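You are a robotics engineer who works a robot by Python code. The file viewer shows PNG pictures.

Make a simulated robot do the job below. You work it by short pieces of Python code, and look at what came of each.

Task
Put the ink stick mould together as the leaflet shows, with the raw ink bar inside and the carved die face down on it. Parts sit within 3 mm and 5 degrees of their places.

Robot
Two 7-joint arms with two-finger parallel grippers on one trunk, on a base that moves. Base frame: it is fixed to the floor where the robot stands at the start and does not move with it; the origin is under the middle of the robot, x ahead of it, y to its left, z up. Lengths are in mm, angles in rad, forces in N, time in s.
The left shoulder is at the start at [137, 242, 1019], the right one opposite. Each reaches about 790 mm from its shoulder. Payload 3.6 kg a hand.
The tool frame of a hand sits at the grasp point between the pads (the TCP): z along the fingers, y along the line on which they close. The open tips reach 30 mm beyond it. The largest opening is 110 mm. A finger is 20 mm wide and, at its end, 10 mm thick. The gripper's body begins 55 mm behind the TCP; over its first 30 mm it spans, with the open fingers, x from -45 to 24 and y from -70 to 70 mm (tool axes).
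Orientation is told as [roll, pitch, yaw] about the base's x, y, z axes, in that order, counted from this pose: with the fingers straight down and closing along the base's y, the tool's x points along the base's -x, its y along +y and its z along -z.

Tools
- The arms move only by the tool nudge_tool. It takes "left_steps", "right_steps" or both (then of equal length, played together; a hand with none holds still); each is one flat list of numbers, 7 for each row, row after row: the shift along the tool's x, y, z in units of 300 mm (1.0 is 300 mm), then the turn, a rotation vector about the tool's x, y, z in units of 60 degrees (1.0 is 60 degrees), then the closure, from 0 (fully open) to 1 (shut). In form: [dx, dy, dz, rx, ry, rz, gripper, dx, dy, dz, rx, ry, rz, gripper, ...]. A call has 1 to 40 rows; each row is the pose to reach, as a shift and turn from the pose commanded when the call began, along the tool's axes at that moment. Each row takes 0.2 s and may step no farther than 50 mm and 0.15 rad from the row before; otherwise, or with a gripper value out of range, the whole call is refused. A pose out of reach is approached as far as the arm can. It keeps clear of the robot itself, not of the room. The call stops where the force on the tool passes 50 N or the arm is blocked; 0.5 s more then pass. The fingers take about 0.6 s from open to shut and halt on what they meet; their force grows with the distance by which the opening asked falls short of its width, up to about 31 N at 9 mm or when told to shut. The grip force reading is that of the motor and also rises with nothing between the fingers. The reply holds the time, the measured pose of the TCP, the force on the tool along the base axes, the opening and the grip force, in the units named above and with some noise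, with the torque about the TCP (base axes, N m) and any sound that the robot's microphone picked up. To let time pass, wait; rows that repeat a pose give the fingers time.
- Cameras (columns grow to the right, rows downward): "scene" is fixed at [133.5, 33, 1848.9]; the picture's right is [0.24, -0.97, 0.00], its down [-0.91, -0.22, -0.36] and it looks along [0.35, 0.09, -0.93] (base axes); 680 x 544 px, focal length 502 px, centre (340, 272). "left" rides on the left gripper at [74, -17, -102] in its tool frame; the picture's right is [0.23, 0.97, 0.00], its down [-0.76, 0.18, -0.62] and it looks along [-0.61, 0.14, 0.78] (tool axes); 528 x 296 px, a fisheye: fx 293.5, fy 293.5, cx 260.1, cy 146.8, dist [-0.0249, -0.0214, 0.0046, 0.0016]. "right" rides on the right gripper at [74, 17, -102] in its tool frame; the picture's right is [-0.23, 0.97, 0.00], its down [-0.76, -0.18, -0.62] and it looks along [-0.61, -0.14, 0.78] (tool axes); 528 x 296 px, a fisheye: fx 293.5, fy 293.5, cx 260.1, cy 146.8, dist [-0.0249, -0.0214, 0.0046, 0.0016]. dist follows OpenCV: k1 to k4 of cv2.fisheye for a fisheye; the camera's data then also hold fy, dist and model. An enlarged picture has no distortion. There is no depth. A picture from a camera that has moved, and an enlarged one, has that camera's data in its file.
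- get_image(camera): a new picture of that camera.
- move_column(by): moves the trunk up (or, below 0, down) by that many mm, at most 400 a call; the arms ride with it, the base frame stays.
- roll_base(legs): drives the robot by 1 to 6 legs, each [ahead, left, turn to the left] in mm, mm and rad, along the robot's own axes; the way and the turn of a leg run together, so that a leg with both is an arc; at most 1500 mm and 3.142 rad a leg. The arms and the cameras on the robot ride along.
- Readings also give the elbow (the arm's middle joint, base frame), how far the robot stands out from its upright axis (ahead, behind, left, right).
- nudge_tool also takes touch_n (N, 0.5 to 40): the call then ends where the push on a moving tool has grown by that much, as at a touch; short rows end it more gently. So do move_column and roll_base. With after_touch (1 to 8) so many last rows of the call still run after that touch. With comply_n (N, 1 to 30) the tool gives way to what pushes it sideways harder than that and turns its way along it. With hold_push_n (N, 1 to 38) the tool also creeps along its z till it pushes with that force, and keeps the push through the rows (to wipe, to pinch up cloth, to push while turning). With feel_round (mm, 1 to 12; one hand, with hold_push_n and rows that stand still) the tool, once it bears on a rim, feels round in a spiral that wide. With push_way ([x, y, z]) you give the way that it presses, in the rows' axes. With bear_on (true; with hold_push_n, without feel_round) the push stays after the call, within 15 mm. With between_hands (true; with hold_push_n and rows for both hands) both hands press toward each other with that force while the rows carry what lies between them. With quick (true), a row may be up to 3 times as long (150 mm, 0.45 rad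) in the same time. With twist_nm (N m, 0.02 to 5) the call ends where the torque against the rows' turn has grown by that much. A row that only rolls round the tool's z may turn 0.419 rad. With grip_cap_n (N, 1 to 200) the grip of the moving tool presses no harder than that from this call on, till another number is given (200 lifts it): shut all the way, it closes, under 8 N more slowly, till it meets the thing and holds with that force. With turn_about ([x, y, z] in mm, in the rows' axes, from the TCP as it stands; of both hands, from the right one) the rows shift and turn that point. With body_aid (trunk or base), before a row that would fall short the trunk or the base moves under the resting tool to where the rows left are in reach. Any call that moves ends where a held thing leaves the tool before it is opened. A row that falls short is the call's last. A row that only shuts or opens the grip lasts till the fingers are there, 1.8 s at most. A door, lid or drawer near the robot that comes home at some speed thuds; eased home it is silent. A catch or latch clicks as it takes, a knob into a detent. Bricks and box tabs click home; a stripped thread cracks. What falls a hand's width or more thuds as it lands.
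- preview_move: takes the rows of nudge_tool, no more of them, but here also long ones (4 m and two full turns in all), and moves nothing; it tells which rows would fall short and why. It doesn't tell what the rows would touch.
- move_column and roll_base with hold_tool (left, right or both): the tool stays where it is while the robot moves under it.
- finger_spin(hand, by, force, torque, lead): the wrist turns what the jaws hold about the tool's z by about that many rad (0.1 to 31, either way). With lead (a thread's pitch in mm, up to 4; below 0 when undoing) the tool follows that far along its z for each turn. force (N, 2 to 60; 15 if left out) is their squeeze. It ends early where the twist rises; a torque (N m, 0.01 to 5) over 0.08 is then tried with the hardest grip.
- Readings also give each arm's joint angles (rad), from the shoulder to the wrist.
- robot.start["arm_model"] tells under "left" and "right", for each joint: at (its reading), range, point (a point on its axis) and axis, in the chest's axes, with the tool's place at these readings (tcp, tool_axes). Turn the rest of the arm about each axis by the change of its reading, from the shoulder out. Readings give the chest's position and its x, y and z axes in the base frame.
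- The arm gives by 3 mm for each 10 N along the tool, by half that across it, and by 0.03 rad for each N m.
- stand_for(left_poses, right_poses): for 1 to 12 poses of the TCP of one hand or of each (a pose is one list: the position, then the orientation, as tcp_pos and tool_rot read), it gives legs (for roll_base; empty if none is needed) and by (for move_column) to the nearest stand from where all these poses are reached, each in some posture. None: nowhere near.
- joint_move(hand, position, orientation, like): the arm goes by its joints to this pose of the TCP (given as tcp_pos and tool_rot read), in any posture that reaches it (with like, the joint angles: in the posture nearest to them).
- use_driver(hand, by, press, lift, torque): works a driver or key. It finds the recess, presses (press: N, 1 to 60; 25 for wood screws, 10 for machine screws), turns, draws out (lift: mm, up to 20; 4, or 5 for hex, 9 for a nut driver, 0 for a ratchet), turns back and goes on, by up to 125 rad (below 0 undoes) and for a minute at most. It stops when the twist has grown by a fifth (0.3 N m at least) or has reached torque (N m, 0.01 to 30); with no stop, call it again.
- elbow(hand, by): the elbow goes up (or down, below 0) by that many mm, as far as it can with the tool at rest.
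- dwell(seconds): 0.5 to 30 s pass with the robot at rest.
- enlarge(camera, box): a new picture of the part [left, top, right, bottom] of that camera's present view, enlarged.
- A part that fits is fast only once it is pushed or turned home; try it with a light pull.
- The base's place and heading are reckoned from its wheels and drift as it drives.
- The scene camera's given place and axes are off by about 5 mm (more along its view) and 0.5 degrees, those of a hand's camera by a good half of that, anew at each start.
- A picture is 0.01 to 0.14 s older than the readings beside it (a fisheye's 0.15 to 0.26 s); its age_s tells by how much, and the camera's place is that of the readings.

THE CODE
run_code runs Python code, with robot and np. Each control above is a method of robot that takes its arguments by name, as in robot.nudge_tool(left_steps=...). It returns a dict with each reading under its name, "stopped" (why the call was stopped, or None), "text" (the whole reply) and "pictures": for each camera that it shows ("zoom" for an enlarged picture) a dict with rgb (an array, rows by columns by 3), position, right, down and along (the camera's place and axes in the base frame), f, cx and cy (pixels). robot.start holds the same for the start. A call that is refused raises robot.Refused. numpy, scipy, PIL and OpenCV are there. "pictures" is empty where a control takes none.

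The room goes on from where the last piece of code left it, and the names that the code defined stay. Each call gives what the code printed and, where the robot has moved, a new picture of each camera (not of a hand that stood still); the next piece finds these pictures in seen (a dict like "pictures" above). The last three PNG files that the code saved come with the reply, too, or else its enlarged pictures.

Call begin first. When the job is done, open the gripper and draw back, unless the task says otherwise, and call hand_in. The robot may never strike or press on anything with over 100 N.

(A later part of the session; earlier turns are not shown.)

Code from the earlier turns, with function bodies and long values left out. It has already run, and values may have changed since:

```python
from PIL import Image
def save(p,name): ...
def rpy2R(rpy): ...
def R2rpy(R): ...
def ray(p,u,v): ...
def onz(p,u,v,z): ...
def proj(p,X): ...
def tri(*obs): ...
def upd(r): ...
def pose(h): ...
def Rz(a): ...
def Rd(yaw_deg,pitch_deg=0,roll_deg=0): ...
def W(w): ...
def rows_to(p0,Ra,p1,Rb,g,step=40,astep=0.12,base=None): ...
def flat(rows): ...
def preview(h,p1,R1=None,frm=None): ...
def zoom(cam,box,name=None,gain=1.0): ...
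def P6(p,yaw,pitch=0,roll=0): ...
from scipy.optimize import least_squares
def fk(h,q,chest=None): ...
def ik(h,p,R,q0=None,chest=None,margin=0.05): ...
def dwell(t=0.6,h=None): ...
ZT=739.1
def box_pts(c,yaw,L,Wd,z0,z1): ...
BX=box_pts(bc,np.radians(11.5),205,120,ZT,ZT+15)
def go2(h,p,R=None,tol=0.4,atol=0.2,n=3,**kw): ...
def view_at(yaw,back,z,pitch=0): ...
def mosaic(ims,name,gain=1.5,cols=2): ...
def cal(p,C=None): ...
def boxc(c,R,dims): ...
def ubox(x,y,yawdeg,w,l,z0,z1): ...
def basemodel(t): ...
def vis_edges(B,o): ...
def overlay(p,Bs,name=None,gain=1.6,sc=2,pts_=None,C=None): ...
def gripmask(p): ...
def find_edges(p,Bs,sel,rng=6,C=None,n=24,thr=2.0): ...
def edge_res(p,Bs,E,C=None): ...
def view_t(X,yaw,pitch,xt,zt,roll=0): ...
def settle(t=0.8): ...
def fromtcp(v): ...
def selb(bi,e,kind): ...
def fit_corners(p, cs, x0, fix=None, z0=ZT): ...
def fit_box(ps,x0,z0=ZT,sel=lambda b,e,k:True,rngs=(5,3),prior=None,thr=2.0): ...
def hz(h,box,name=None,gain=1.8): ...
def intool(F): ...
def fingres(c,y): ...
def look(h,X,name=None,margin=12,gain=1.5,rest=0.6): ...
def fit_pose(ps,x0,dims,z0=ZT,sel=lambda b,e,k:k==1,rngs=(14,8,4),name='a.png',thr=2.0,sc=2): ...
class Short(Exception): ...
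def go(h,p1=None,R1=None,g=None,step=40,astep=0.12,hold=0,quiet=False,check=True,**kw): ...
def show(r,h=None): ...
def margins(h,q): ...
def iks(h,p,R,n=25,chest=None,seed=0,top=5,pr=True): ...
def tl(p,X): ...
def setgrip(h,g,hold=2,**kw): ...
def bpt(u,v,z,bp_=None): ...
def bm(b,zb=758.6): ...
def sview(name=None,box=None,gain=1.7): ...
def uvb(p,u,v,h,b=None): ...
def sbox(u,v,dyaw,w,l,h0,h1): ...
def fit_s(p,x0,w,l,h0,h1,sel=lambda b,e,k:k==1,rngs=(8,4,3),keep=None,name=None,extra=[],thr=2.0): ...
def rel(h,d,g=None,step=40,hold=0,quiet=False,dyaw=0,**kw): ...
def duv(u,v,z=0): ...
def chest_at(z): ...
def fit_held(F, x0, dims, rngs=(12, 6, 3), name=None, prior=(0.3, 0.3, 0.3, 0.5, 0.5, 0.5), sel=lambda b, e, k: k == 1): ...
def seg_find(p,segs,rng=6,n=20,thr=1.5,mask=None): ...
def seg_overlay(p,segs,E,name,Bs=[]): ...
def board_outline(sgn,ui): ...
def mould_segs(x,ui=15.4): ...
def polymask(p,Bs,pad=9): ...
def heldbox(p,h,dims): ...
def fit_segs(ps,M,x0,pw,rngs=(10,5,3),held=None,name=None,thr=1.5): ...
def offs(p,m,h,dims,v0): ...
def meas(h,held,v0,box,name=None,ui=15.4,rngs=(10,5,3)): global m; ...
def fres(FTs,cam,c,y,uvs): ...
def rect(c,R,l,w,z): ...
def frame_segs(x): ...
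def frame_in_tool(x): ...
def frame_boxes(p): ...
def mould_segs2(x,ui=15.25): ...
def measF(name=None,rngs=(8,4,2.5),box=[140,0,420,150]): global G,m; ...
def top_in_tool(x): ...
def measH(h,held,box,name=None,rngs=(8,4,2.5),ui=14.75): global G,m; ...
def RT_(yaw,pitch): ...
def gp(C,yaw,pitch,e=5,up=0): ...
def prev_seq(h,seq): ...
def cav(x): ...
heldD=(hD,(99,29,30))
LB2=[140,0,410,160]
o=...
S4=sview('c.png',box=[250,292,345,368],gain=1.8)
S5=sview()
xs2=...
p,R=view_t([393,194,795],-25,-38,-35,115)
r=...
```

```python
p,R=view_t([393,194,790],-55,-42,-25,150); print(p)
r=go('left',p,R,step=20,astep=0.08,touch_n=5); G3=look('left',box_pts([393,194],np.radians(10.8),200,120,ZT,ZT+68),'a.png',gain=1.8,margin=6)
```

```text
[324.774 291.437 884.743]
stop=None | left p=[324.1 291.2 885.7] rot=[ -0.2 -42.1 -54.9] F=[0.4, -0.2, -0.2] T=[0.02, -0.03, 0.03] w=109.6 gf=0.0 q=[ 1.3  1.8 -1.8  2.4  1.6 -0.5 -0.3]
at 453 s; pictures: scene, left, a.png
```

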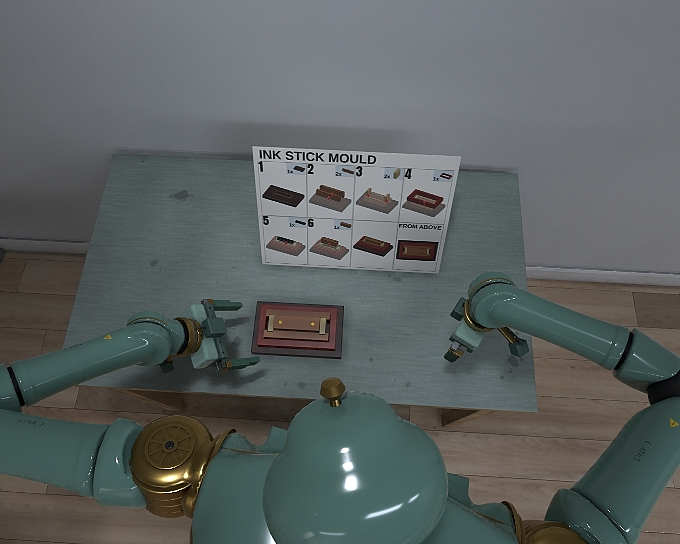

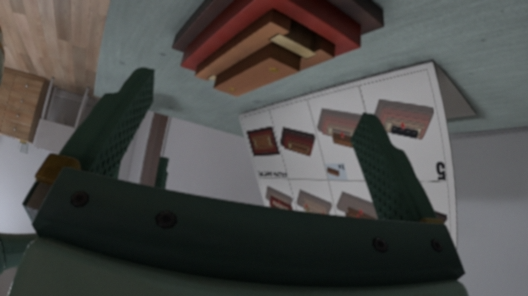

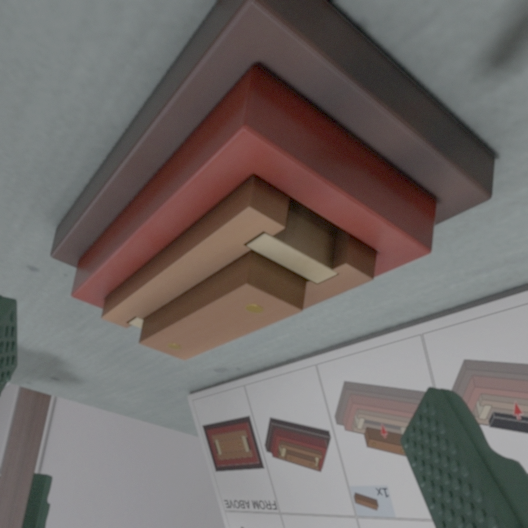

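```python
G4=look('left',box_pts([393,194],np.radians(10.8),120,50,ZT+45,ZT+68),None,margin=6,rest=0)
q=cal(G3)
known=[((-31.2,70,0),(246,205)),((-31.2,-70,0),(102,319)),((31.2,70,0),(375,277)),((-18.4,62.3,0),(263,232)),((-18.4,50.4,0),(245,244)),((18.4,62.3,0),(338,273)),((18.4,50.4,0),(319,283))]
def W_(x,P): return Rz(np.radians(x[2]))@np.array(P,float)+[x[0],x[1],x[3]]
s=least_squares(lambda x:np.r_[np.concatenate([proj(q,W_(x,P))[0]-uv for P,uv in known]),(x[2]-10.8)*2],[393,194,10.8,795]); xm=s.x; print(xm,s.fun.round(1))
for n,(u,v),uv in [('die near-left',(-14.5,49.7),(245,283)),('die near-right',(-14.5,-49.1),(139,342)),('die far-left',(14.4,49.7),(304,309)),('die far-right',(14.4,-49.1),(184,360)),('frame top',(-46.4,84.6),(245,127)),('frame top',(46.2,84.6),(431,253)),('frame top',(-46.4,-86),(71,295)),('frame bottom',(-46.4,84.6),(258,62)),('base top',(59.5,99.7),(492,195))]:
    s=least_squares(lambda h:proj(q,W_(xm,(u,v,h[0])))[0]-uv,[0]); print(n,'height over rim',s.x.round(1),s.fun.round(1))
Image.fromarray(np.clip(255*(G4['rgb'][::-1,::-1]/255.)**(1/1.8),0,255).astype(np.uint8)).save('a.png')
r=go('left',[400,450,930],Rd(-20),step=25,astep=0.1)
r=go('left',[370,560,1000],Rd(0),step=30)
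r=go('right',[450,-320,1000],Rd(0),step=30,g=0.0); settle(1.5)
S6=zoom('scene',[240,285,355,377],'b.png',1.6)
```

```text
[393.409 194.46   11.673 797.215] [ 0.8  0.4 -0.3  0.   0.6  1.4  0.5 -0.6 -0.4  0.3  0.  -0.8 -1.6 -0.8  1.7]
die near-left height over rim [14.] [1.4 0.2]
die near-right height over rim [13.] [1.4 0.3]
die far-left height over rim [13.3] [0.7 0.1]
die far-right height over rim [13.7] [3.5 0.6]
frame top height over rim [-11.5] [-5.8 -1. ]
frame top height over rim [-11.7] [3.5 0.3]
frame top height over rim [-13.5] [0.1 0. ]
frame bottom height over rim [-34.6] [-7.3 -1.3]
base top height over rim [-36.1] [3.8 0.3]
stop=None | left p=[399.2 448.9 931.3] rot=[  0.3   0.1 -20.2] F=[0.1, -0.1, -0.2] T=[0.0, 0.01, -0.04] w=109.6 gf=0.1 q=[ 1.4  1.5 -1.4  2.   2.1 -1.8  0.7]
stop=None | left p=[370.3 561.3 999.1] rot=[-0.2 -0.1 -0.1] F=[-0.7, -0.7, -0.2] T=[-0.03, 0.0, 0.0] w=109.6 gf=0.0 q=[ 1.5  1.7 -1.2  1.7  2.3 -2.   0.7]
stop=None | right p=[ 449.6 -319.5 1000.4] rot=[ 0.   0.1 -0.1] F=[-0.2, 0.0, -0.4] T=[-0.01, 0.02, -0.04] w=110.0 gf=0.1 q=[ 2.1  1.1 -1.9  2.   2.3 -1.9  1.4]
at 462 s; pictures: scene, right, left, a.png, b.png
```

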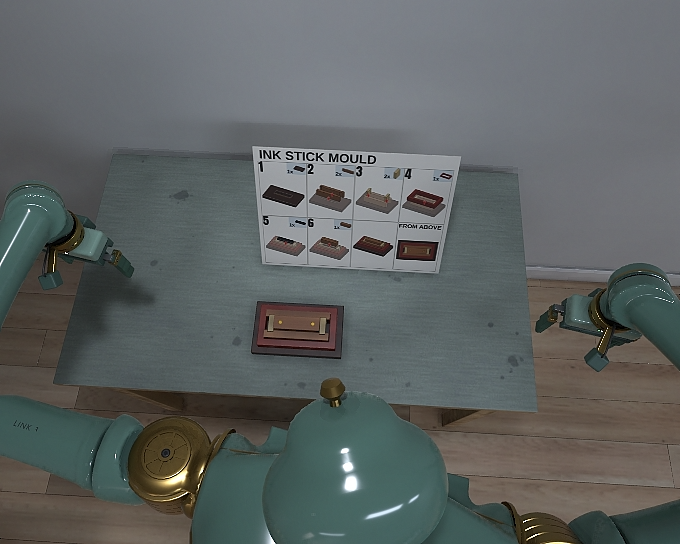

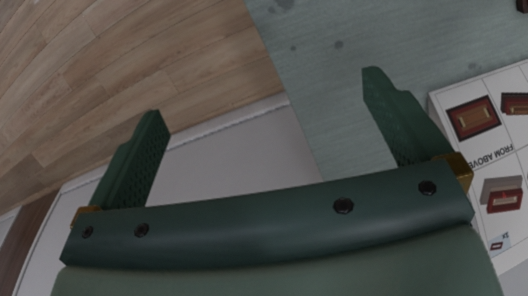

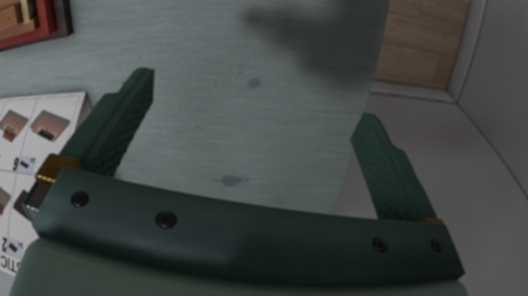

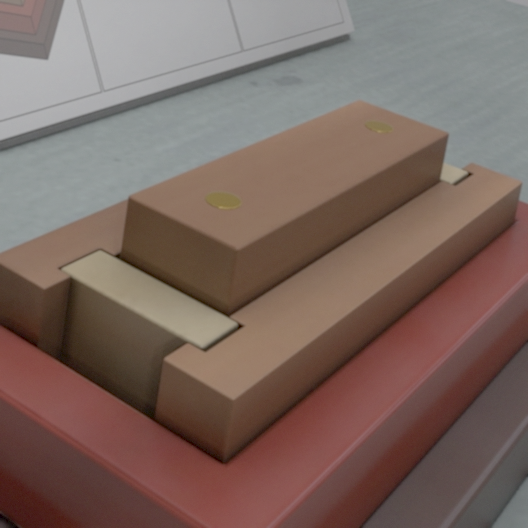

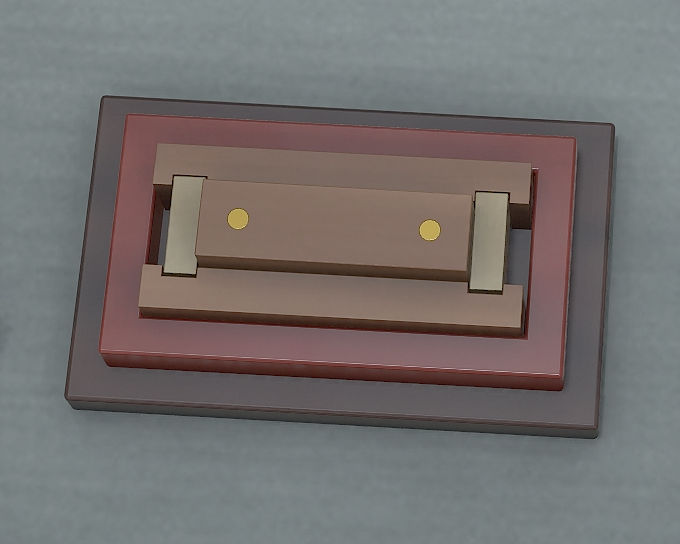

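Request:
hand_in()

```text
Handed in.
```

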